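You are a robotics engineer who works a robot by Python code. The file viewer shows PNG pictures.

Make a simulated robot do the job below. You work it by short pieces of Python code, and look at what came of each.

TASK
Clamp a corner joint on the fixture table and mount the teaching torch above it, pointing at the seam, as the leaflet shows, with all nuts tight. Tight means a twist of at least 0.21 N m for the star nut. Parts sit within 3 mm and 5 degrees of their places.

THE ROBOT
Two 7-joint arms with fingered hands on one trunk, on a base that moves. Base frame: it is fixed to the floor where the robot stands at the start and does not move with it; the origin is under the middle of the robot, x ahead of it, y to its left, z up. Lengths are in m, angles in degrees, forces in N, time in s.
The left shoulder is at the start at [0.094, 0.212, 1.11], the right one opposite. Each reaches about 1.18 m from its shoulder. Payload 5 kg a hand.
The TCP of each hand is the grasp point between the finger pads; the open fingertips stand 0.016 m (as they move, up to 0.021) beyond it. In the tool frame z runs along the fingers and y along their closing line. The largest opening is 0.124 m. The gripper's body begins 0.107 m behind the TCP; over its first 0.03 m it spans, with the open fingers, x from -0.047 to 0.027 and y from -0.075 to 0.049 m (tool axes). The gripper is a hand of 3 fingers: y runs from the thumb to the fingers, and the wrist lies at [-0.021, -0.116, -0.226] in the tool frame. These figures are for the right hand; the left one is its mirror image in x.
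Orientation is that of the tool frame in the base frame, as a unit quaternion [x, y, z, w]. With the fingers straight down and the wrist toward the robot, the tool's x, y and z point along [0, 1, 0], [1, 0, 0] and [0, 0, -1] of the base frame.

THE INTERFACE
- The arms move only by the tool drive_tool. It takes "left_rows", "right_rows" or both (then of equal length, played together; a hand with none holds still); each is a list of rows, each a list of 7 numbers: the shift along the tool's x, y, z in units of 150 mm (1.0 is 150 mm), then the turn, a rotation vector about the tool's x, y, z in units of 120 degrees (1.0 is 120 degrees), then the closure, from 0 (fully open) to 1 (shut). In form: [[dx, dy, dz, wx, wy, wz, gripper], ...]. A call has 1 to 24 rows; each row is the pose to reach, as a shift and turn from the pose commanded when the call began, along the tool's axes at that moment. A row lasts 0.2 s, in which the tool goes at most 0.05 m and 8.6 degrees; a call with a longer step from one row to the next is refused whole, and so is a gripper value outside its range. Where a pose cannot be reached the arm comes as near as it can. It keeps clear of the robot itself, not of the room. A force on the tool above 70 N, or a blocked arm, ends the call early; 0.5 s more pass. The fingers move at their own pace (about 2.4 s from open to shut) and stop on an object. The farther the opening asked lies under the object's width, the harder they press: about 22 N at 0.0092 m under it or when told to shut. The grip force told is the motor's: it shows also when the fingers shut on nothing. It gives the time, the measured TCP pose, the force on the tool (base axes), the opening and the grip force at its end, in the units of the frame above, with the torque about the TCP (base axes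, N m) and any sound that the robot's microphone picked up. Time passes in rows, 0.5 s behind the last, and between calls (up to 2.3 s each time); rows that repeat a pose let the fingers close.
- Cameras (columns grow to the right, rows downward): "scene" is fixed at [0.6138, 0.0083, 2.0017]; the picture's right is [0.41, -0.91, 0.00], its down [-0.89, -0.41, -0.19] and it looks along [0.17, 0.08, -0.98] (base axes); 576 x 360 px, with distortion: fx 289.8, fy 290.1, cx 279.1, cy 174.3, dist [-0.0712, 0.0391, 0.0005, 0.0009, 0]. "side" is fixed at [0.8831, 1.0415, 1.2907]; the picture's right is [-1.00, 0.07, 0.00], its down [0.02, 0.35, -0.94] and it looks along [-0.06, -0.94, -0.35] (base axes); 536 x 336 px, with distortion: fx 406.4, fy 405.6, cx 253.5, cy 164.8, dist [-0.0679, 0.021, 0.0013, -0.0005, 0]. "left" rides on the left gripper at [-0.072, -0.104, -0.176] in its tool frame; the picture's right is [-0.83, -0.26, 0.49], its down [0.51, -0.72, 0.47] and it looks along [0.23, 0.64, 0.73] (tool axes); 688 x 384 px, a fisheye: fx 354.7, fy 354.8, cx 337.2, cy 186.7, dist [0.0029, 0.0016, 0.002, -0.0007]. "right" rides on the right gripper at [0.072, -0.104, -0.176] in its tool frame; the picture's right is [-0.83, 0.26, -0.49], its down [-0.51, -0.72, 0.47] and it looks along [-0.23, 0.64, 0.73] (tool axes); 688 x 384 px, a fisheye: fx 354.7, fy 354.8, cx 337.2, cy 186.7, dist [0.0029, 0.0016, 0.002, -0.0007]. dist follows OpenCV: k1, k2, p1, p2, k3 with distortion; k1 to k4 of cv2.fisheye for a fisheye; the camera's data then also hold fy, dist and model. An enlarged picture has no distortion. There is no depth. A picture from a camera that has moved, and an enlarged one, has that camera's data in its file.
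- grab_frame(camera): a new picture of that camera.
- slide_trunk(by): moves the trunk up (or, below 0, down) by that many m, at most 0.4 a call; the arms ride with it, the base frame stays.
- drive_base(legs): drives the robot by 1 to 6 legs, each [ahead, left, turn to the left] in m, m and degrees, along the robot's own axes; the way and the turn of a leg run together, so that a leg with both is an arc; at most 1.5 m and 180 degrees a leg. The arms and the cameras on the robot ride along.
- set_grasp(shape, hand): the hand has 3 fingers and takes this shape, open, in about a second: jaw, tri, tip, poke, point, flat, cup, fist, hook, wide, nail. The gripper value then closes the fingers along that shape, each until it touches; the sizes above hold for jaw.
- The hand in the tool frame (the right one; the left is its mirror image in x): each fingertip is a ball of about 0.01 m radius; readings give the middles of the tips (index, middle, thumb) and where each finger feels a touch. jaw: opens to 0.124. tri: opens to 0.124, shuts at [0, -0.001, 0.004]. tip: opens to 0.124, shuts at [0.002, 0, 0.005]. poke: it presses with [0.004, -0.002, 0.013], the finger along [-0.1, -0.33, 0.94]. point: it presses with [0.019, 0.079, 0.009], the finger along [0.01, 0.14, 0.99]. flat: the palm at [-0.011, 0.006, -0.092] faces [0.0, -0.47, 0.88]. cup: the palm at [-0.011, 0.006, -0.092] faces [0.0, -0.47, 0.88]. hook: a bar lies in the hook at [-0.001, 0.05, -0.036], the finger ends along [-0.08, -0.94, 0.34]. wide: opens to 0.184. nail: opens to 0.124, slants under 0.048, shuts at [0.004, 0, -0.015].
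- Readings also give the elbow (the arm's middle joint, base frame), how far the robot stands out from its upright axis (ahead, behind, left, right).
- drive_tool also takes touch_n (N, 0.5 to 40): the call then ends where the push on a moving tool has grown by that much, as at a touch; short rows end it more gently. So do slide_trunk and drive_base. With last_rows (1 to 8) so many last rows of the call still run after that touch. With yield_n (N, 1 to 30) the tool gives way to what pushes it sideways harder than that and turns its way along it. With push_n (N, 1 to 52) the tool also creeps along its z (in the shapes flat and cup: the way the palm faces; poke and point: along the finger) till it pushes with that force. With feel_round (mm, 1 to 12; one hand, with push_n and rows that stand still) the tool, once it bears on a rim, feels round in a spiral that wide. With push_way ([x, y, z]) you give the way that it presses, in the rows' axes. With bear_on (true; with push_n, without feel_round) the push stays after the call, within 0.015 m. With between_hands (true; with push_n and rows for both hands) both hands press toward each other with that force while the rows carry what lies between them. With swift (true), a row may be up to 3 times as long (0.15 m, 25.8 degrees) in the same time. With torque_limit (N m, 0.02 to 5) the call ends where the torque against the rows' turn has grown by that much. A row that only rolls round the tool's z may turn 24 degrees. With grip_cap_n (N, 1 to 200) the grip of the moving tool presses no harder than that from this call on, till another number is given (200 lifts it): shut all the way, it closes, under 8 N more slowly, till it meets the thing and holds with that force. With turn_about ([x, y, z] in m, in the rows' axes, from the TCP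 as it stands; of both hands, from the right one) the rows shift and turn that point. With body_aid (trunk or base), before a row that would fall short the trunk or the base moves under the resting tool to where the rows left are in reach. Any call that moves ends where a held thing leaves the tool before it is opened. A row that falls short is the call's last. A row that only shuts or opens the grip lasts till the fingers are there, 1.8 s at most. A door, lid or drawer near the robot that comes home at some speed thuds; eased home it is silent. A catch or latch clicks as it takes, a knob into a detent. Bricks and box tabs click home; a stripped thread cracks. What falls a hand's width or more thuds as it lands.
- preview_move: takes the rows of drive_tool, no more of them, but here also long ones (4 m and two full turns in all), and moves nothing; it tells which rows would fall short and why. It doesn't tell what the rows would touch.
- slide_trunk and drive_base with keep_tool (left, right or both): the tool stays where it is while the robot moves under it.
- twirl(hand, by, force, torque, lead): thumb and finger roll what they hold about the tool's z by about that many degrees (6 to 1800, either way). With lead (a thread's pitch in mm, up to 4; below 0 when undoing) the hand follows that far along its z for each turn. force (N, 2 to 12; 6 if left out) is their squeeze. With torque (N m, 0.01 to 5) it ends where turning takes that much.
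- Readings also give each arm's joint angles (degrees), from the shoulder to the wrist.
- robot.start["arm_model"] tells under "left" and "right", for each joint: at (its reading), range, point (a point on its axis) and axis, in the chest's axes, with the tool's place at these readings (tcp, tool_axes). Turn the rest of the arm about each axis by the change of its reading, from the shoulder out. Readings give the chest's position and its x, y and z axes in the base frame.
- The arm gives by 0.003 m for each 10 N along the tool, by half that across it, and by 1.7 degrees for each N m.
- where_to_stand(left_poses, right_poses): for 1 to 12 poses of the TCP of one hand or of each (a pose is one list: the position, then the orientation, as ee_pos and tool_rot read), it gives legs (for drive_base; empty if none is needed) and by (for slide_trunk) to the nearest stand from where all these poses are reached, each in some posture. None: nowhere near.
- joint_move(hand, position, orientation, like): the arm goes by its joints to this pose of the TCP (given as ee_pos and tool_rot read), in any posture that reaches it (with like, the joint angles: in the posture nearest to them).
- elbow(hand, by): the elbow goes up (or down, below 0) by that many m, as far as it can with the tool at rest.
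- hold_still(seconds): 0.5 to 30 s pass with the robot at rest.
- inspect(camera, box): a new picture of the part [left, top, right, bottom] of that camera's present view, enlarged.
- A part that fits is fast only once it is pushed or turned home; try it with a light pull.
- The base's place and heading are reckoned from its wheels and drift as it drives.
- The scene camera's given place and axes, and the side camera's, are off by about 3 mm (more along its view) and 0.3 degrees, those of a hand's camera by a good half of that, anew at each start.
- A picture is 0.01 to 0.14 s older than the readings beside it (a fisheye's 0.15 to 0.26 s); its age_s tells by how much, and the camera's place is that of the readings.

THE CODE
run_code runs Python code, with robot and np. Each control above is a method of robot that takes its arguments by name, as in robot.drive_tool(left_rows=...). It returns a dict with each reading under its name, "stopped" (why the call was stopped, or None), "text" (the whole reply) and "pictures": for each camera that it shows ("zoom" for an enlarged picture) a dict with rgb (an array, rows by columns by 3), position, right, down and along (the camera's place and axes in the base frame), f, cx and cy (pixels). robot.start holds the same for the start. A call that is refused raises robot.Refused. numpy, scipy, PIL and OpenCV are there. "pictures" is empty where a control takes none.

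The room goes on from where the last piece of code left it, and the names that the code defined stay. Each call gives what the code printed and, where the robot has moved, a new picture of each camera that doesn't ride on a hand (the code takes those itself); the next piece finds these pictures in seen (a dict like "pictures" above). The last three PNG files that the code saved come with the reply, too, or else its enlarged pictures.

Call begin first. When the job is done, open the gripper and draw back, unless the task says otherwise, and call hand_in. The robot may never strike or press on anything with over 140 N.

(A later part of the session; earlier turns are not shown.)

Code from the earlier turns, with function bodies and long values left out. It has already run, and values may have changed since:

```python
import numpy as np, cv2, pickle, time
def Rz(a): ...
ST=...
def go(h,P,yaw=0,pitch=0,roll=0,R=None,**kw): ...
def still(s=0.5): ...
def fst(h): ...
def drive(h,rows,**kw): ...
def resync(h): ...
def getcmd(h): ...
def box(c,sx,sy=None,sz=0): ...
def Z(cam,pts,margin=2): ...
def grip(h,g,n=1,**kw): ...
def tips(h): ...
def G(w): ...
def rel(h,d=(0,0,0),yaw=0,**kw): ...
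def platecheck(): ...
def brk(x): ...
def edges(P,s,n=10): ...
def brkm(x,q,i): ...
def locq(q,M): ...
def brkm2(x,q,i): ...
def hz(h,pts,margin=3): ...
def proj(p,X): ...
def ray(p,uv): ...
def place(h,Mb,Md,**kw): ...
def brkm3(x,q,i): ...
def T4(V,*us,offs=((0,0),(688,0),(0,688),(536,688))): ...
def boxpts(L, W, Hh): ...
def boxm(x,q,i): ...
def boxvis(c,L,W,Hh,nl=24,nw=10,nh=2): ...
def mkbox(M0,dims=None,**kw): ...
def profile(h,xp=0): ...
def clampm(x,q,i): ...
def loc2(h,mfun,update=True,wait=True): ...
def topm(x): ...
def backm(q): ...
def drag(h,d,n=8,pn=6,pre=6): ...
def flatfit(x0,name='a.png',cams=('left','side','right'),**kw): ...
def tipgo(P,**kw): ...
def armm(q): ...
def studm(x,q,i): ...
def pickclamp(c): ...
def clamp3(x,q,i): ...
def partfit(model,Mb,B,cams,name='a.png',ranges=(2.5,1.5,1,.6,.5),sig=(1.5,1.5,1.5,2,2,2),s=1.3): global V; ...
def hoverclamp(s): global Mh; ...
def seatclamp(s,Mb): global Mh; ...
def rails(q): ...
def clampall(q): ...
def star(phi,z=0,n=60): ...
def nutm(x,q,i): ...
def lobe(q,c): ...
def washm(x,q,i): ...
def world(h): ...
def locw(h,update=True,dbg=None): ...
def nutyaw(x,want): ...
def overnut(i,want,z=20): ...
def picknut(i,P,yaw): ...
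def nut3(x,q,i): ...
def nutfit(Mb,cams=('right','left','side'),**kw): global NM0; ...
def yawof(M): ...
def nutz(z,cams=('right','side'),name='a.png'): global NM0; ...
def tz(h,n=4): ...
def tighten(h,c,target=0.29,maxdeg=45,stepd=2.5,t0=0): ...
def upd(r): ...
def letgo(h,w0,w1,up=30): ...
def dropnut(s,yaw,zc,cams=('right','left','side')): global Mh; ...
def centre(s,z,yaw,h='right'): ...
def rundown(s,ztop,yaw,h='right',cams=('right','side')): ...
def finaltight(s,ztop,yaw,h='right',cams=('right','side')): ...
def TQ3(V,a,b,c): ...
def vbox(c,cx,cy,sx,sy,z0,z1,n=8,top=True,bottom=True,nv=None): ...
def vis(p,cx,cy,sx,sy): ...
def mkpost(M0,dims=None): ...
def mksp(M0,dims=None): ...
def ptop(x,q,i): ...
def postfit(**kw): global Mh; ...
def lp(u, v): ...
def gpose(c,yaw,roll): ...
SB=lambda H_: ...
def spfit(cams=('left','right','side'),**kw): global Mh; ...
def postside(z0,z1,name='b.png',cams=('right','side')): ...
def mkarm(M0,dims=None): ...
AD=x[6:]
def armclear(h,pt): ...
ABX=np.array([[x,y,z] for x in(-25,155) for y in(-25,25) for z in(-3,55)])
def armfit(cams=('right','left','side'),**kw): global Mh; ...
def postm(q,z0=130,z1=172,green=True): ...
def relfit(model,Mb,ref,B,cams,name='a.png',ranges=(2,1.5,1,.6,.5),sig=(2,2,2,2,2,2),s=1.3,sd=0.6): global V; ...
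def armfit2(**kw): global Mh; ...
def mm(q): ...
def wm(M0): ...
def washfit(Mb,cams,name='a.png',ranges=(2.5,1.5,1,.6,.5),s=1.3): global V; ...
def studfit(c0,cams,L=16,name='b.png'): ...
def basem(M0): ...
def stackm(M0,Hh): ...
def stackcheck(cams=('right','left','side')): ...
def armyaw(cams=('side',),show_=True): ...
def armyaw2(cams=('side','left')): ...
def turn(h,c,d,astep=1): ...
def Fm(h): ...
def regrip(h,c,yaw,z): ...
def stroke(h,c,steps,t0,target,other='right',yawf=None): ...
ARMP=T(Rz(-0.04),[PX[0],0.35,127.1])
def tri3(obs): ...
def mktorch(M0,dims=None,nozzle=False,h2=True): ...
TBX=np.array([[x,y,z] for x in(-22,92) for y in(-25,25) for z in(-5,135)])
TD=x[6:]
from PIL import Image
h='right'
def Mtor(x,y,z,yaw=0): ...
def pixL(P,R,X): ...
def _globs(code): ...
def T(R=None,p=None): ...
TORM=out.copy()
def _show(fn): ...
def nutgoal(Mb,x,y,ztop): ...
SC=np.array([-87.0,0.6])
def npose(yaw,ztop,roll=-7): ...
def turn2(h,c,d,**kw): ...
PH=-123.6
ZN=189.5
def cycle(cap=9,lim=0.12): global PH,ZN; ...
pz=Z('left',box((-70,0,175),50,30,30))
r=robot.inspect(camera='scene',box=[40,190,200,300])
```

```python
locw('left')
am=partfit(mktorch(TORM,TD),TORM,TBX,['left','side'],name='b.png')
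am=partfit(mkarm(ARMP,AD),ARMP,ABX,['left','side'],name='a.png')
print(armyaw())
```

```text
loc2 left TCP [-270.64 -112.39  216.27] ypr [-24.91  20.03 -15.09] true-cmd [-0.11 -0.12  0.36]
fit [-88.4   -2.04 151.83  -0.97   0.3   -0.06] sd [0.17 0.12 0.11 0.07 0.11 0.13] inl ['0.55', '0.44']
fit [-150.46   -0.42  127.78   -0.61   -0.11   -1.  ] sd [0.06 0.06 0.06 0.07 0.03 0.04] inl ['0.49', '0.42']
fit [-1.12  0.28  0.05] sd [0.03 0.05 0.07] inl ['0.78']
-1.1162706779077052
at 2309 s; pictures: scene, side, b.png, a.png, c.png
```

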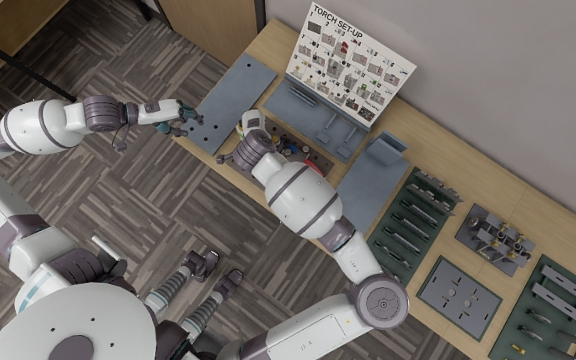

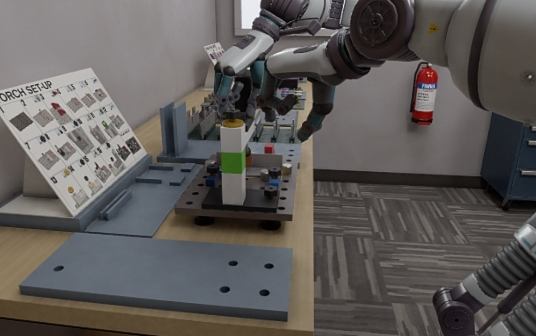

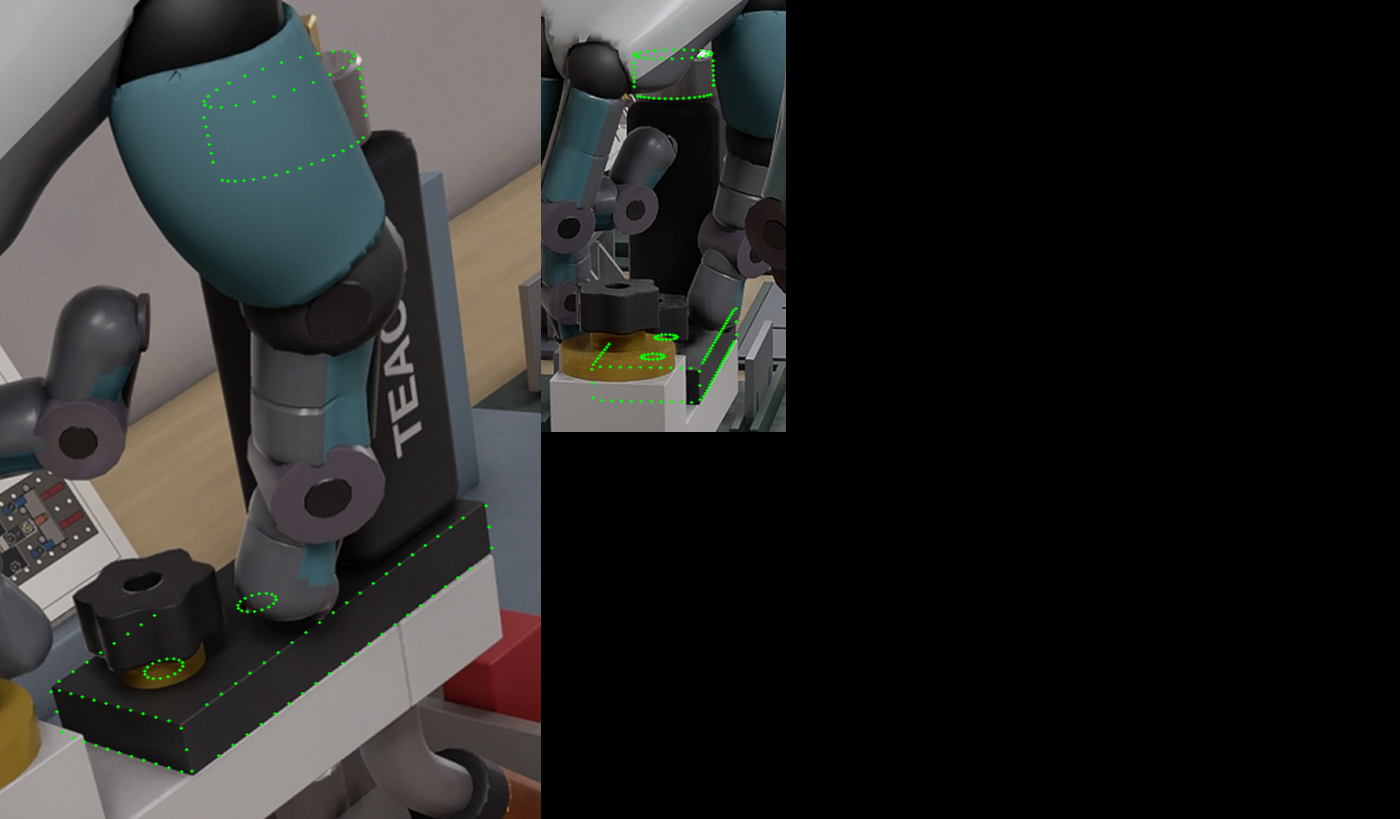

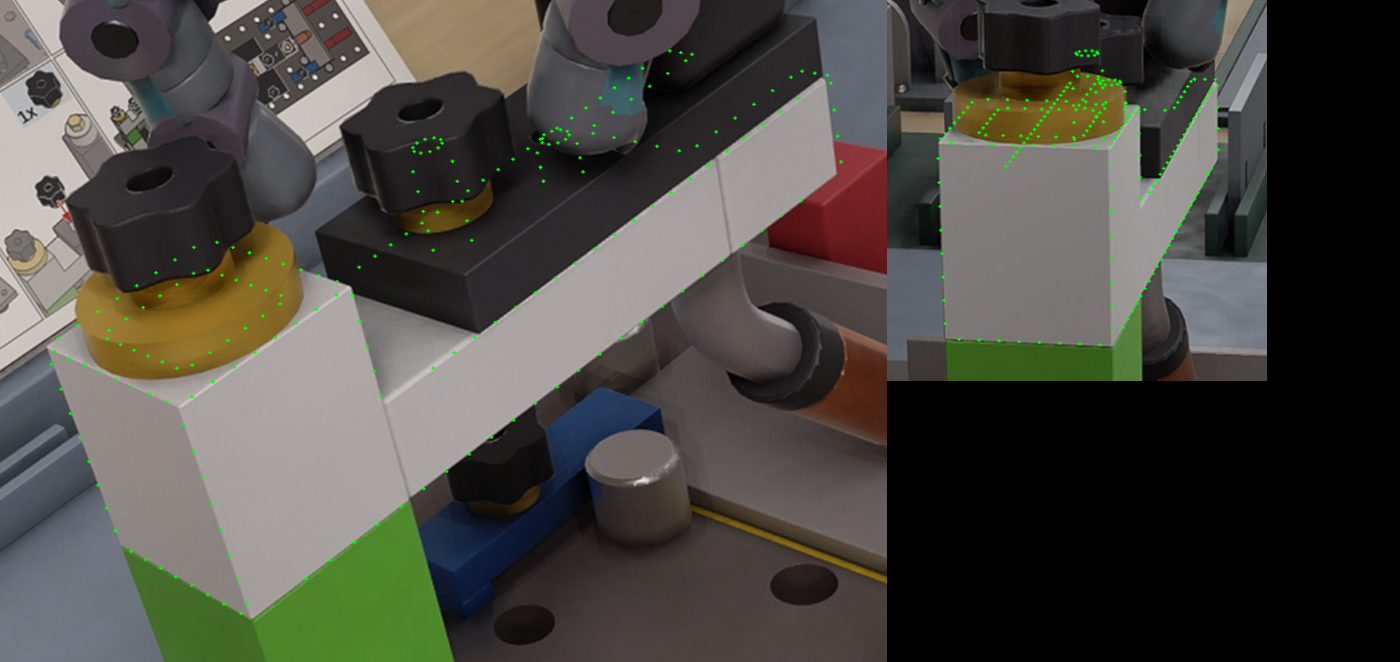

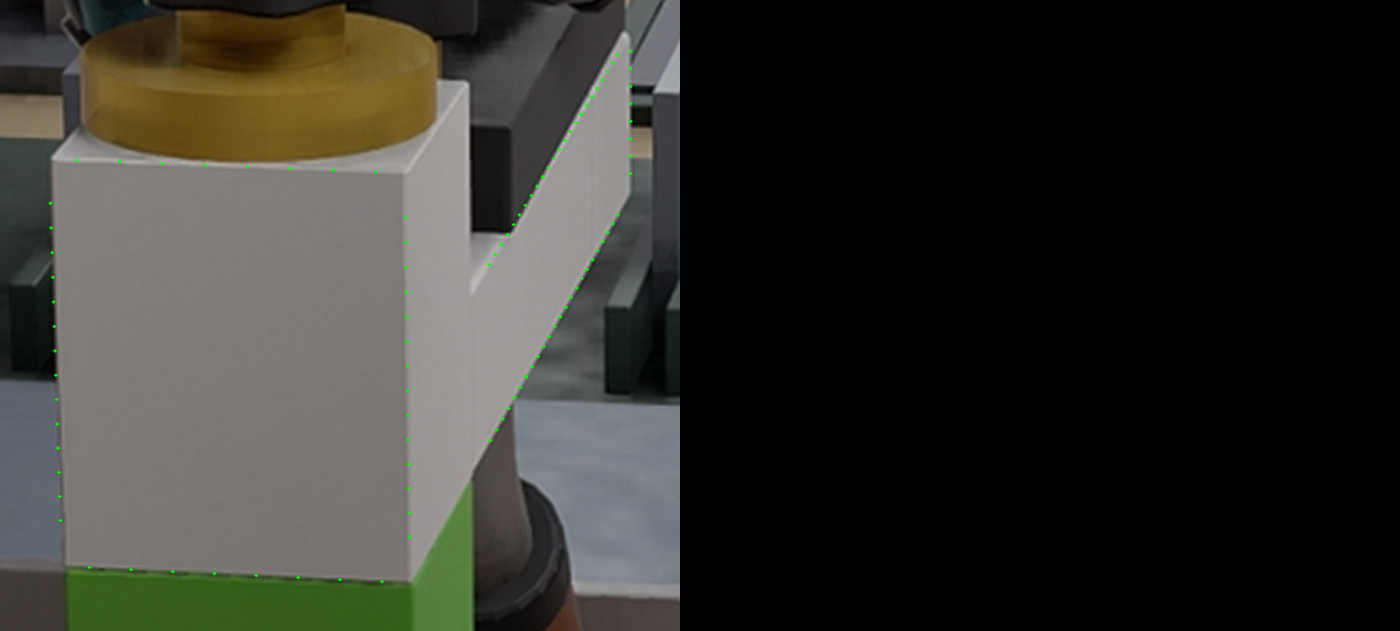

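```python
P_,R_=npose(15,ZN); go(h,P_,R=R_,step=0.003,astep=7)
r=rel(h,(-6,0,60),step=0.008,touch_n=3); print(r['stopped'])
r=rel(h,(0,0,90),step=0.02); still(0.7); fst(h)
locw('left')
_show(stackcheck); _show(platecheck)
print(stackcheck())
am=partfit(mktorch(TORM,TD),TORM,TBX,['left','side'],name='b.png')
```

```text
None
r t 2315.3 P [-91.7   0.5 335.7] ypr [15.11  0.09 -6.98] F [ 0.1 -0.4 -0.5] T [ 0.01  0.04 -0.01] w 0.0379 gf 0.0
loc2 left TCP [-270.7  -112.71  216.43] ypr [-24.91  20.03 -15.06] true-cmd [-0.06 -0.32  0.17]
stackcheck ['partfit', 'basem', 'POSTP', 'POSTP', 'box', (20, -13, 6), 50, 85, 10, 'cams', 'c.png', (1, 1, 0.3, 0.1, 0.1, 1), ('name', 'sig'), 'Mp', ((12, 69.8), (82, 44.8)), 'T', 'np', 'eye', 3, 'PX', 0, 'PX', 1, 'z', 'M0', 'partfit', 'stackm', 'M0', 'SB', 'Hh', 'cams', 'c.png', (1, 1, 0.5, 0.2, 0.2, 1.5), ('name', 'sig'), 'partfit', 'mkarm', 'ARMP', 'AD', 'ARMP', 'ABX', 'cams', 1.3, (2, 2, 2, 2, 2, 2), ('s', 'sig')]
platecheck ['fz', 'scene', 'box', (0, 0, 0), 170, 120, 'q', 'holeobs', 'q', 'HOLES', 2, ('search',), 'ob', 'np', 'array', 'ob', 2, 'o', 0, 10, 'o', 'd', 'np', 'array', 'ob', 0, 'o', 'X', 'np', 'vstack', 'np', 'c_', 'np', 'ones', 'len', 'X', 0, 'X', None, None, 0, 5, 'X', None, None, 1, 'np', 'c_', 0, 'X', None, None, 0, 5, 'np', 'ones', 'len', 'X', 'X', None, None, 0, 'A', 'np', 'linalg', 'lstsq', 'A', 'np', 'r_', 'd', None, None, 0, 'd', None, None, 1, None, ('rcond',), 0, 's', 'print', 'plate shift', 'len', 'ob', 'np', 'round', 's', None, 2, 2, 'deg', 'round', 'np', 'degrees', 's', 2, 3, 'o', 'o']
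fit [-150.43    0.26    0.27   -0.08   -0.02    0.23] sd [0.06 0.05 0.07 0.04 0.05 0.04] inl ['0.03', '0.77', '0.79']
fit [-150.35    0.06   12.59   -0.08    0.09   -0.94] sd [0.05 0.05 0.06 0.08 0.07 0.06] inl ['0.06', '1.00', '0.90']
fit [-150.33   -0.19   82.57   -0.05   -0.03   -0.81] sd [0.04 0.05 0.06 0.1  0.1  0.06] inl ['0.12', '1.00', '0.78']
fit [-150.25   -0.25  127.69    0.03   -0.2    -0.51] sd [0.06 0.07 0.05 0.08 0.04 0.04] inl ['0.15', '0.44', '0.28']
[[   1.        0.0088   -0.0035 -150.2493]
 [  -0.0088    1.       -0.0005   -0.2461]
 [   0.0035    0.0006    1.      127.6856]
 [   0.        0.        0.        1.    ]]
fit [-87.7   -1.58 151.4   -0.12   0.12  -0.11] sd [0.11 0.09 0.08 0.06 0.07 0.09] inl ['0.68', '0.57']
at 2316 s; pictures: scene, side, c.png, a.png, b.png
```

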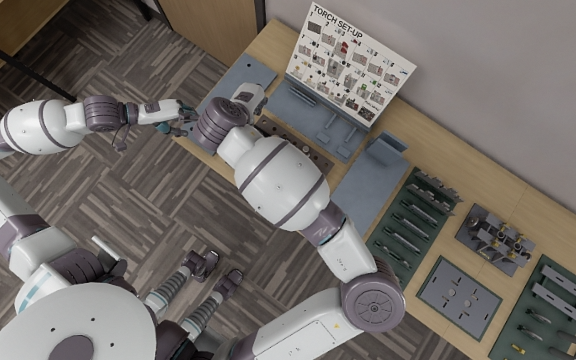

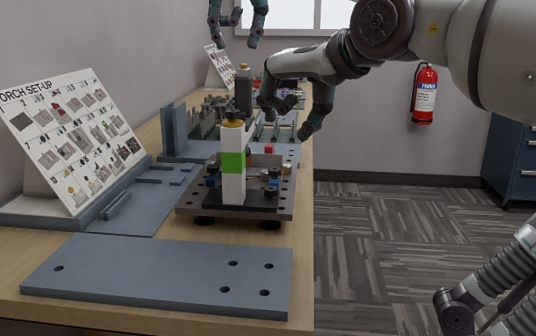

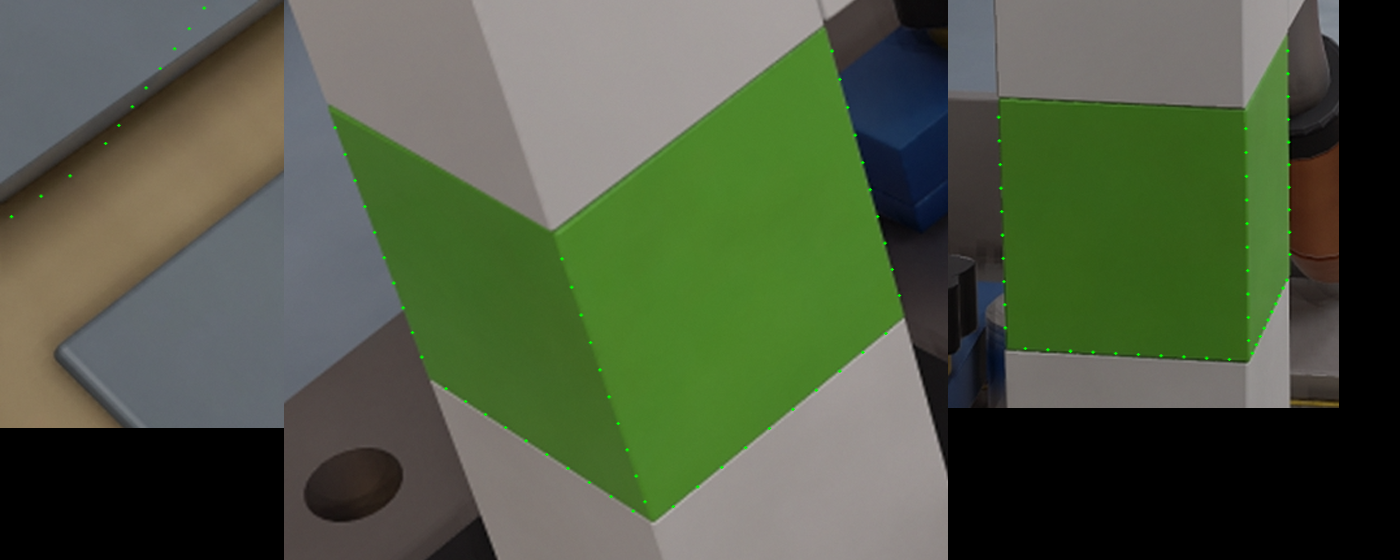

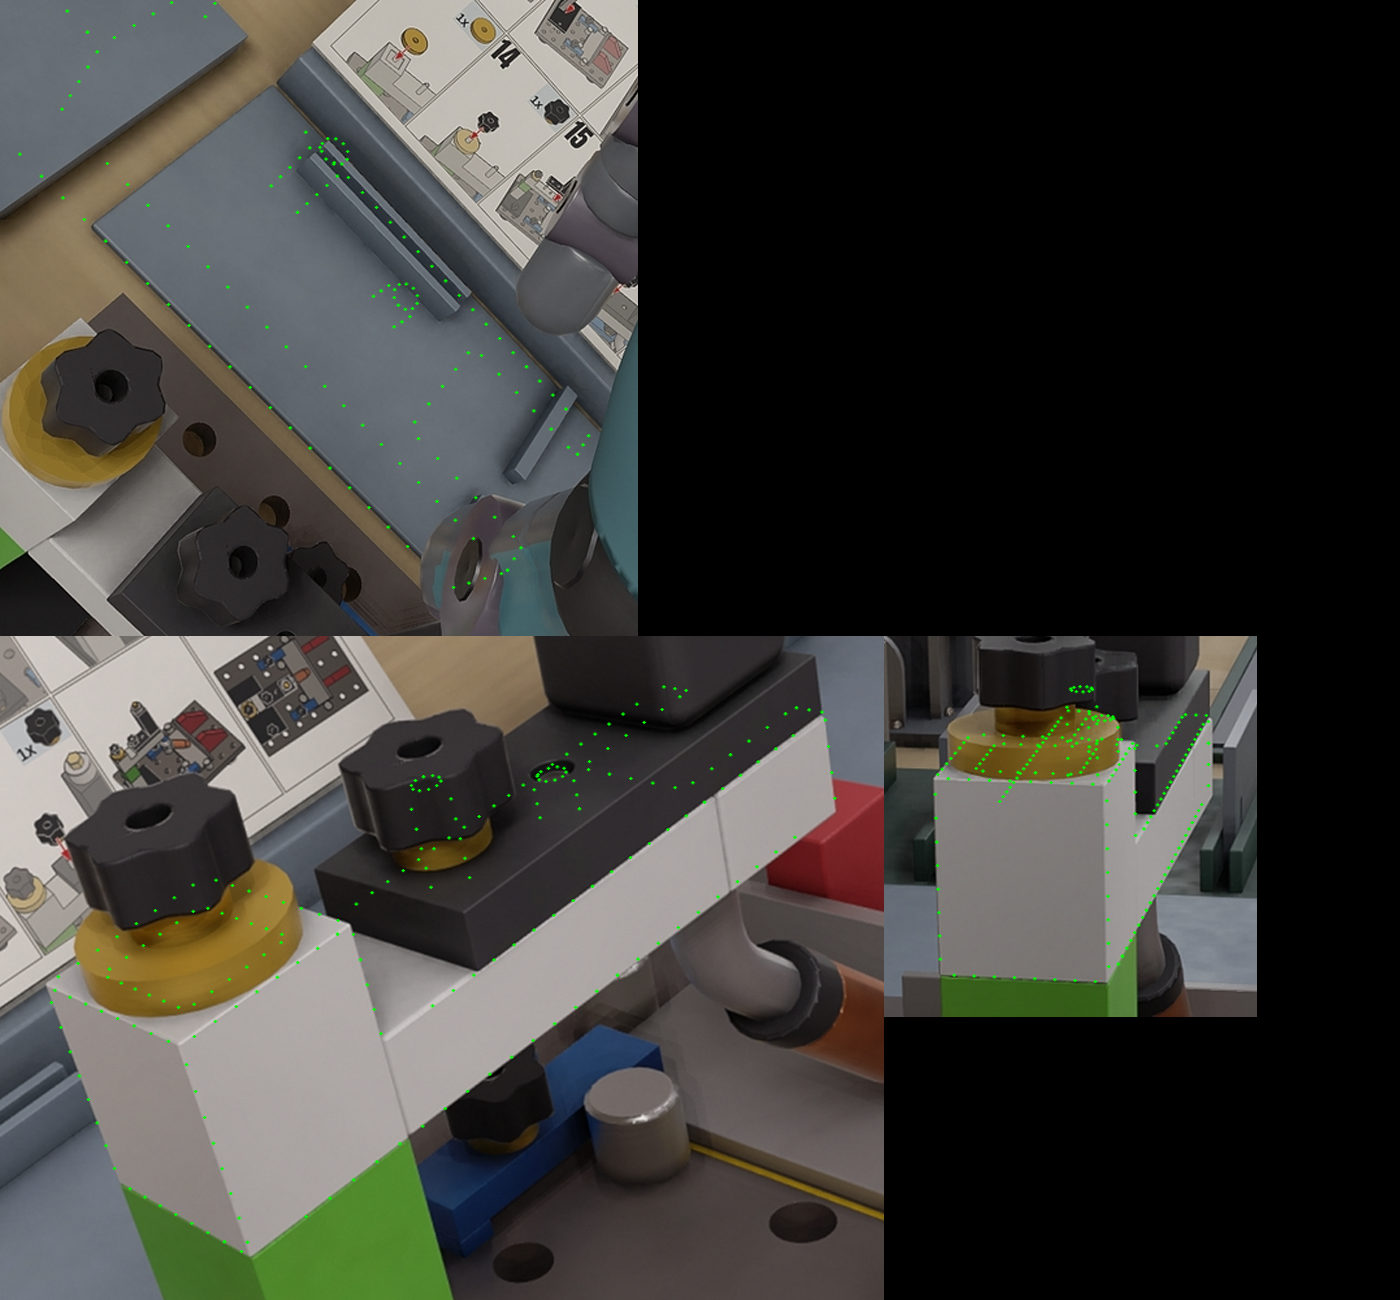

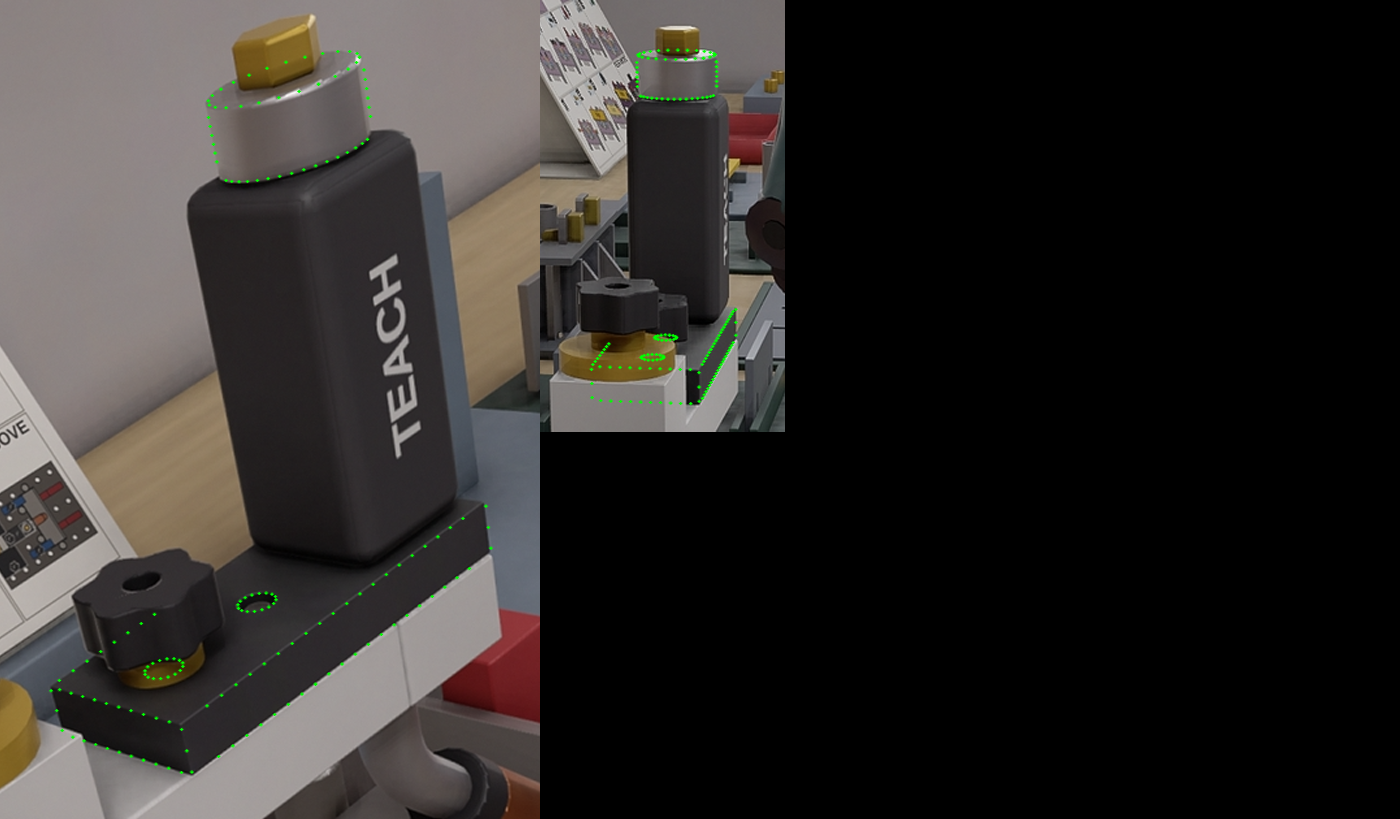

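```python
print(platecheck())
```

```text
plate shift 2 [-0.21  0.38] deg -0.195
None
at 2316 s; pictures: 3139_zoom.png
```

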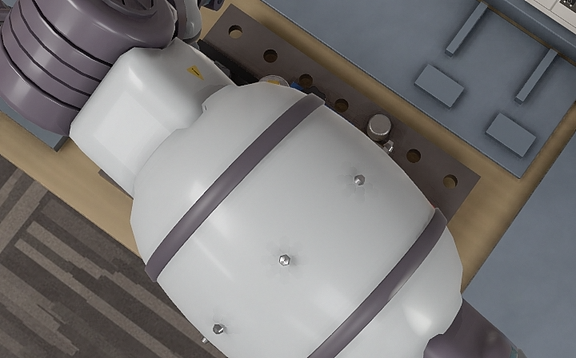

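```python
SC=np.array([-87.1,-0.7]); ZN=186.3
P_,R_=npose(12,ZN); r=go(h,P_+[-5,0,60],R=R_,step=0.015); 
r=go(h,P_,R=R_,step=0.004,touch_n=3); print(r['stopped']); still(0.7); locw(h)
Mb=T(Rz(PH),np.r_[SC,ZN]); nf=nutfit(Mb,['left','right'],name='b.png')
nr=nutfit(Mb,['right'],name='a.png')
print(getcmd(h)[:3,3],P_)
_show(tz)
```

```text
None
loc2 right TCP [-87.03  -0.69 184.19] ypr [12.02 -0.12 -6.82] true-cmd [-0.04 -0.62 -0.18]
fit [-86.67  -0.01 186.64  -0.39   1.3   71.22] sd [0.05 0.06 0.05 0.17 0.16 0.26] inl ['0.80', '0.80']
axis tilt [0.78 1.  ] bottom [-86.96  -0.39 164.64]
fit [-86.14   0.95 185.24  -0.83   1.52  71.15] sd [0.13 0.24 0.34 0.38 0.3  0.37] inl ['0.91']
axis tilt [0.7  1.47] bottom [-86.41   0.39 163.25]
[-87.0292  -0.6864 184.1862] [-86.9845  -0.062  184.364 ]
tz ['v', 'range', 'n', 'i', 'still', 'v', 'append', 'TQ', 'h', 2, 'float', 'np', 'mean', 'v']
at 2323 s; pictures: scene, side, b.png, a.png
```

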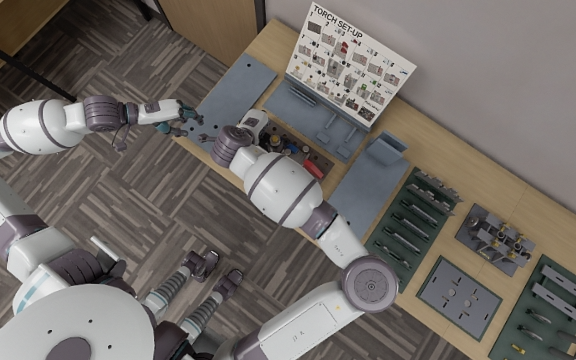

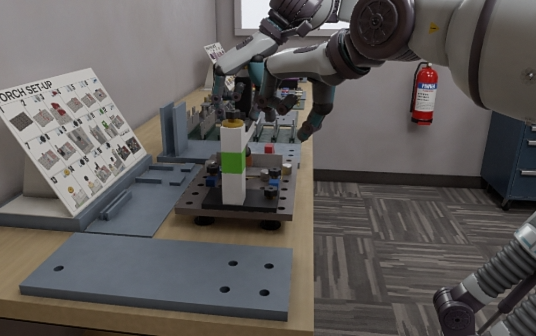

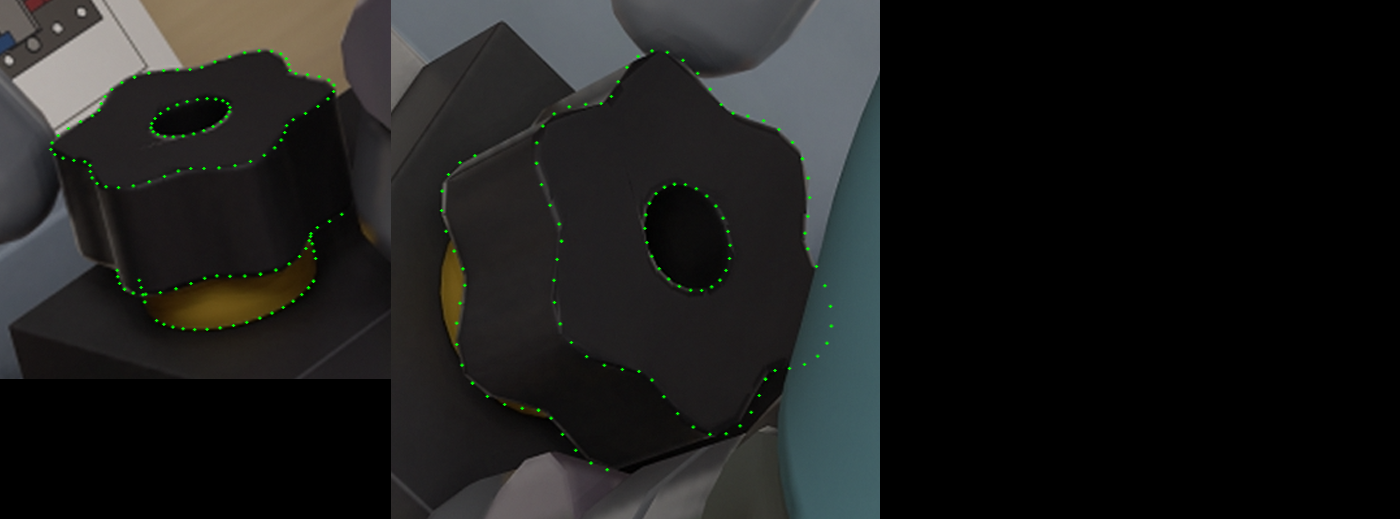

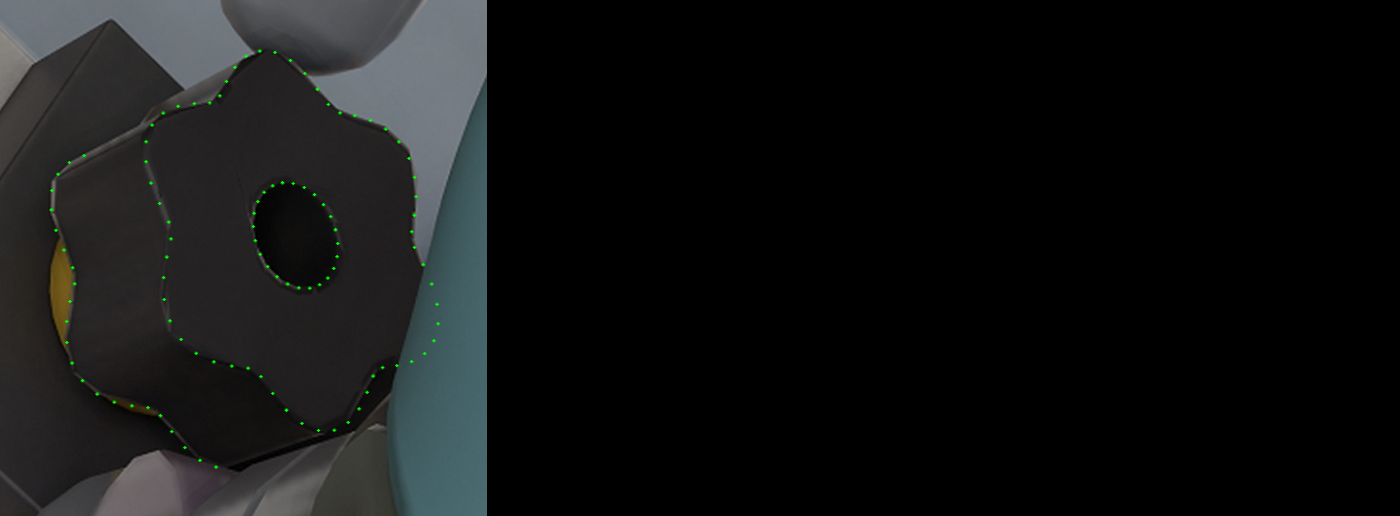

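```python
SC=np.array([-86.8,-0.15])
def hyaw(): 
    M=getcmd(h); return np.degrees(np.arctan2(-M[0,1],M[1,1]))
def tstroke(y0,y1,target,step=6):
    P_,R_=npose(y0,ZN); go(h,P_,R=R_,step=0.003,astep=6); still(0.7); locw(h); go(h,P_,R=R_,step=0.002)
    t0=tz(h,4)
    grip(h,1,3,grip_cap_n=6); grip(h,1,3,grip_cap_n=200); still(0.5); print('gripped',Fm(h),round(tz(h,2)-t0,3),tips(h))
    t=0
    while hyaw()>y1+0.5:
        r=turn2(h,SC,-min(step,hyaw()-y1),astep=2); t=tz(h,4)-t0; f=Fm(h)
        print('yaw %.1f torque %.3f'%(hyaw(),t),f,r['stopped'] or '', r.get('sound',''))
        if r['stopped'] or t>target: break
        if np.hypot(*f[:2])>2.0: rel(h,(0.15*f[0],0.15*f[1],0),step=0.001)
    return t0,t
def release():
    drive(h,[[0,0,0,0,0,0,G(w)] for w in (24,26,30,35,40,42)]); still(0.5); resync(h)
def nutphase(guess):
    global PH
    nf=nutfit(T(Rz(guess),np.r_[SC,ZN]),['left','right'],name='b.png'); PH=np.degrees(np.arctan2(nf[1,0],nf[0,0])); return PH
t0,t=tstroke(12,-20,0.33)
release(); P_,R_=npose(12,ZN); go(h,P_,R=R_,step=0.003,astep=6); still(0.7); locw(h); print(nutphase(PH-22)); print(armyaw())
```

```text
loc2 right TCP [-86.73   0.38 185.2 ] ypr [12.03 -0.02 -6.82] true-cmd [-0.05 -0.11  0.83]
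gripped [ 0.4 -0.4 -0.4] -0.017 [[2.8, 21.3, 4.8], [-11.8, -3.0, -70.8], [0.3, -24.4, 2.5]]
yaw 6.0 torque 0.020 [-0.2 -0.2 -0.2]  
yaw -0.0 torque 0.035 [ 1.  -1.  -0.2]  
yaw -6.0 torque 0.030 [ 3.5 -1.2 -0.2]  
yaw -12.0 torque 0.033 [0.7 0.6 0.2]  
yaw -18.0 torque 0.018 [ 0.1 -0.1  0. ]  
yaw -20.0 torque 0.020 [-0.   0.  -0.1]  
loc2 right TCP [-86.1    1.16 184.18] ypr [11.71  0.11 -7.01] true-cmd [ 0.58  0.67 -0.19]
fit [-86.62   0.19 186.41  -0.56   1.15  35.08] sd [0.04 0.06 0.05 0.15 0.16 0.26] inl ['0.80', '0.78']
axis tilt [0.92 0.86] bottom [-86.97  -0.14 164.42]
35.08356537100412
fit [-1.1   0.33  0.01] sd [0.03 0.06 0.08] inl ['0.77']
-1.099319572955259
at 2355 s; pictures: scene, side, b.png, c.png
```

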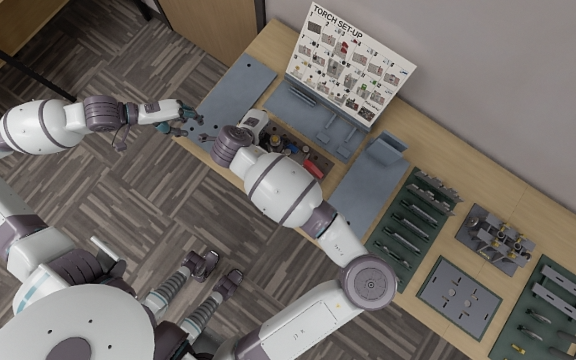

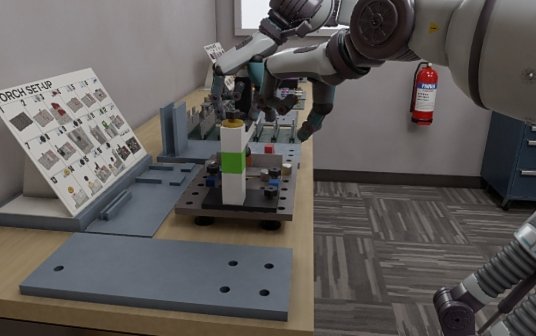

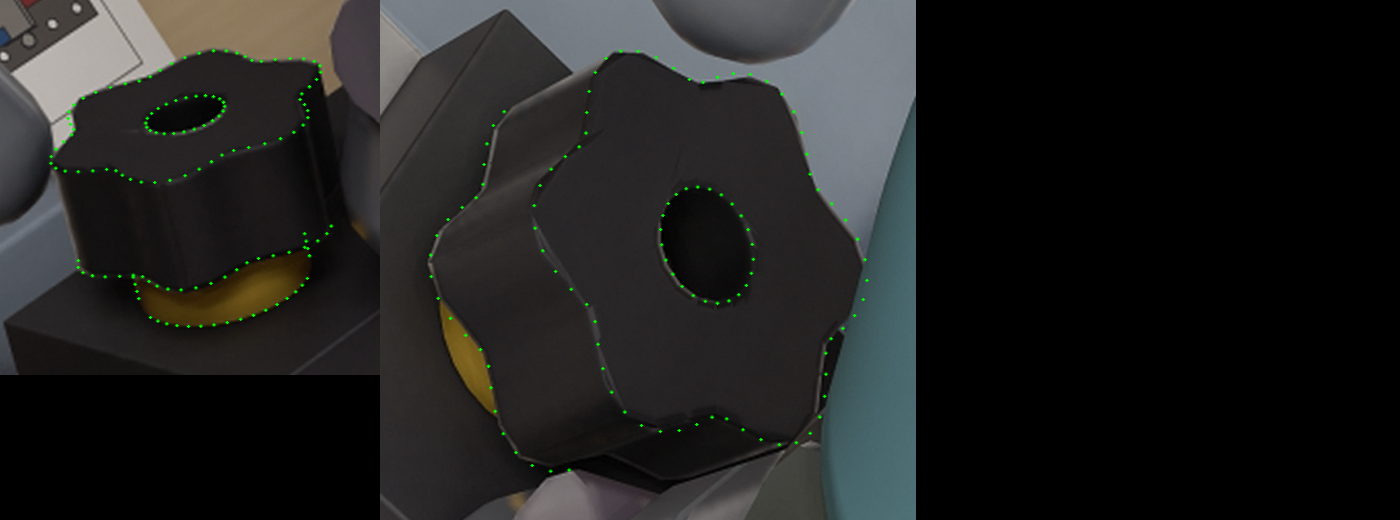

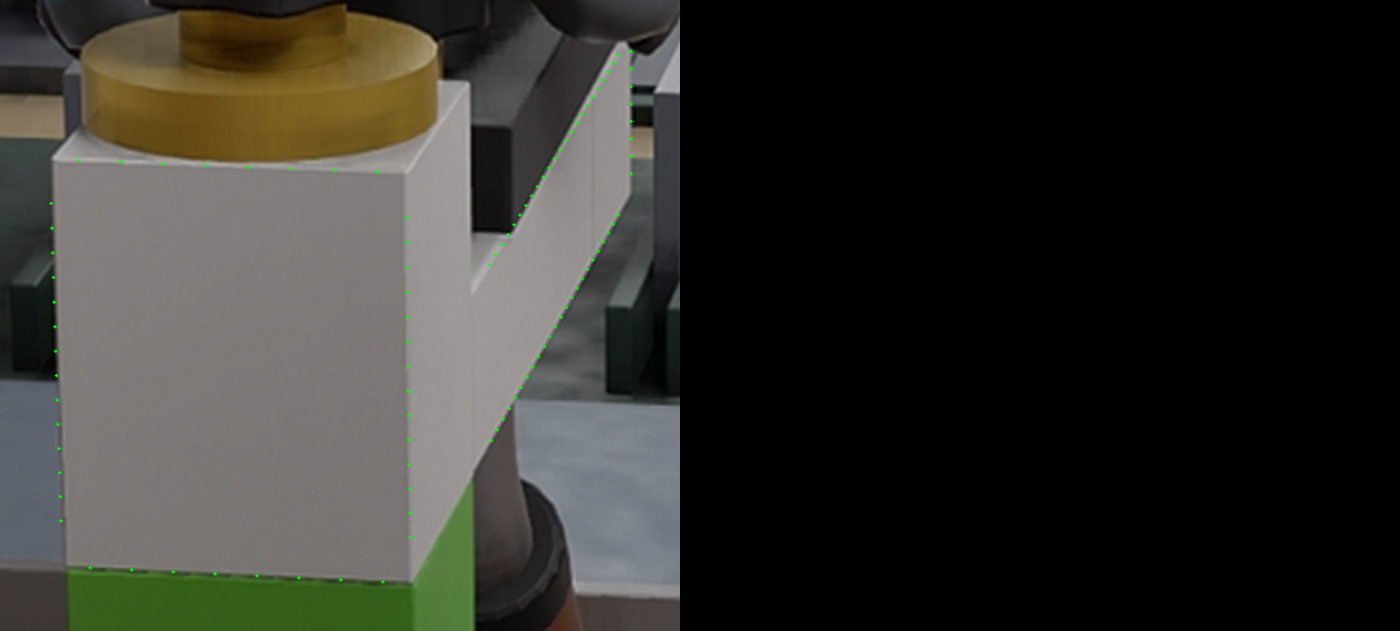

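```python
def gripyaw():
    y=(PH+15)%60-15   # -15..45
    return y if y>5 else 45
for k in range(2):
    y0=gripyaw(); t0,t=tstroke(y0,y0-60 if y0>40 else -20,0.33,step=10); ye=hyaw()
    release(); P_,R_=npose(12,ZN); go(h,P_,R=R_,step=0.003,astep=6); still(0.7); locw(h); p0=PH; print(nutphase(PH-(y0-ye)+3)-p0)
    if t>0.08: break
```

```text
loc2 right TCP [-87.11   0.07 184.32] ypr [35.33  0.01 -6.79] true-cmd [-0.17 -0.41 -0.04]
gripped [ 2.6 -1.8 -0.5] -0.023 [[3.4, 21.0, 4.8], [-12.6, -2.6, -70.8], [-0.1, -21.9, 3.1]]
yaw 25.1 torque 0.003 [ 3.  -1.6 -0.1]  
yaw 15.1 torque 0.050 [-2.4 -0.8  0.2]  
yaw 5.1 torque 0.033 [-0.1  0.1 -0.3]  
yaw -4.9 torque 0.038 [ 0.4 -0.6 -1.1]  
yaw -14.9 torque 0.035 [-1.   0.1 -0.9]  
yaw -20.0 torque 0.048 [-0.6 -1.  -0.2]  
loc2 right TCP [-85.81   1.05 185.03] ypr [11.78 -0.   -7.13] true-cmd [0.87 0.57 0.67]
fit [-86.62   0.5  186.3   -0.67   1.27 -21.78] sd [0.05 0.06 0.05 0.14 0.15 0.29] inl ['0.82', '0.83']
axis tilt [1.37 0.41] bottom [-87.15   0.35 164.31]
-56.8783145408502
loc2 right TCP [-87.66   0.55 184.05] ypr [38.18  0.21 -6.78] true-cmd [-0.68  0.08 -0.32]
gripped [-0.2  0.8  0.2] -0.028 [[2.2, 20.4, 5.1], [-12.0, -2.8, -71.4], [0.1, -22.9, 3.1]]
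yaw 28.2 torque 0.045 [-3.3  0.4  0.1]  
yaw 18.2 torque 0.028 [-0.   0.4  0.1]  
yaw 8.2 torque 0.022 [-0.5 -0.2 -0.1]  
yaw -1.8 torque 0.060 [0.9 0.9 0.2]  
yaw -11.8 torque 0.080 [0. 0. 0.]  
yaw -20.0 torque 0.100 [-0.1  0.1 -0.1]  
loc2 right TCP [-85.47   0.48 184.18] ypr [11.81 -0.02 -6.98] true-cmd [ 1.22 -0.01 -0.19]
fit [-86.62   0.82 185.91  -1.13  -0.91 -74.88] sd [0.05 0.06 0.05 0.16 0.15 0.28] inl ['0.70', '0.87']
axis tilt [-0.03  1.35] bottom [-86.61   0.3  163.91]
-53.08158001150869
at 2427 s; pictures: scene, side, b.png
```

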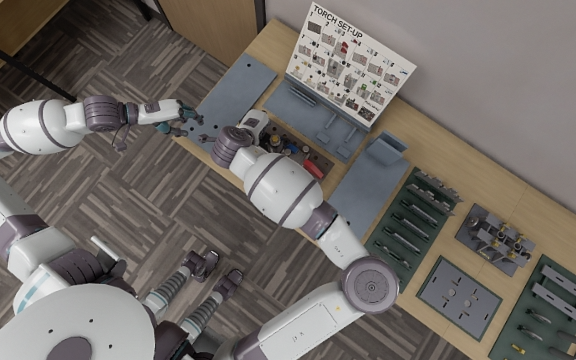

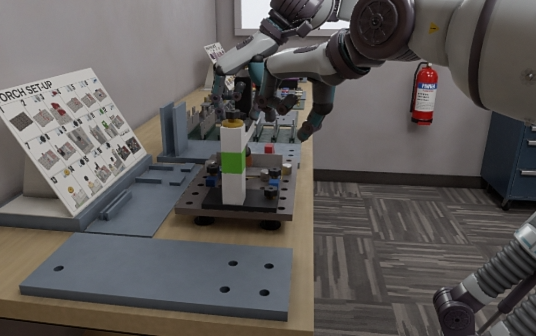

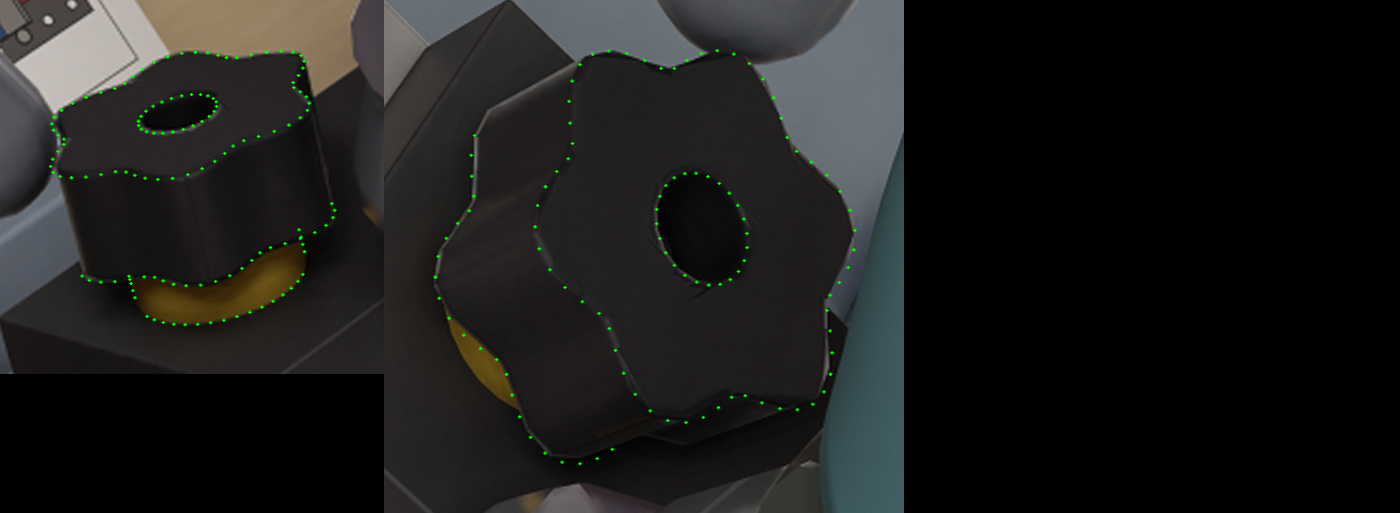

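```python
ZN=185.9
P_,R_=npose(38,ZN); go(h,P_,R=R_,step=0.003,astep=6)
P_,R_=npose(45,ZN); r=go(h,P_,R=R_,step=0.002,astep=1.5,touch_n=3); still(0.7); print(r['stopped'],Fm(h))
y0=45; t0,t=tstroke(y0,-20,0.345,step=6); ye=hyaw()
print('steady',tz(h,6)-t0)
release(); P_,R_=npose(12,ZN); go(h,P_,R=R_,step=0.003,astep=6); still(0.7); locw(h); p0=PH; print(nutphase(PH-(y0-ye)+10)-p0)
print(armyaw())
```

```text
None [-0.1  0.5 -0.3]
loc2 right TCP [-87.26   0.65 183.83] ypr [44.94  0.02 -7.07] true-cmd [-0.21  0.21 -0.14]
gripped [-1.5  0.1  0.1] 0.038 [[2.2, 21.1, 5.6], [-11.7, -2.8, -70.2], [0.2, -25.6, 3.9]]
yaw 39.0 torque 0.090 [-1.6  0.9 -0.2]  
yaw 33.0 torque 0.083 [-0.3  1.5  1.1]  
yaw 27.0 torque 0.115 [-2.3  2.   0. ]  
yaw 21.0 torque 0.128 [-0.1  0.5 -0.2]  
yaw 15.0 torque 0.160 [-0.6  0.4  0.1]  
yaw 9.0 torque 0.183 [ 0.2  0.3 -0.2]  
yaw 3.0 torque 0.185 [-0.5  0.3  0.2]  
yaw -3.0 torque 0.190 [-0.1 -0.1 -0. ]  
yaw -9.0 torque 0.225 [ 0.3  1.  -0.1]  
yaw -15.0 torque -0.018 [-1.4  0.9 -0.1]  
yaw -20.0 torque 0.140 [-1.8  2.1  0.6]  
steady 0.2125
loc2 right TCP [-85.75  -0.57 183.59] ypr [11.81 -0.28 -6.98] true-cmd [ 0.94 -1.06 -0.37]
fit [ -86.93   -0.61  186.43   -1.65   -0.13 -114.55] sd [0.05 0.06 0.06 0.19 0.2  0.31] inl ['0.76', '0.81']
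axis tilt [1.11 0.85] bottom [-87.36  -0.94 164.44]
-39.676647172364625
fit [-1.33  0.34  0.06] sd [0.03 0.06 0.07] inl ['0.76']
-1.331325947668597
at 2482 s; pictures: scene, side, b.png, c.png
```

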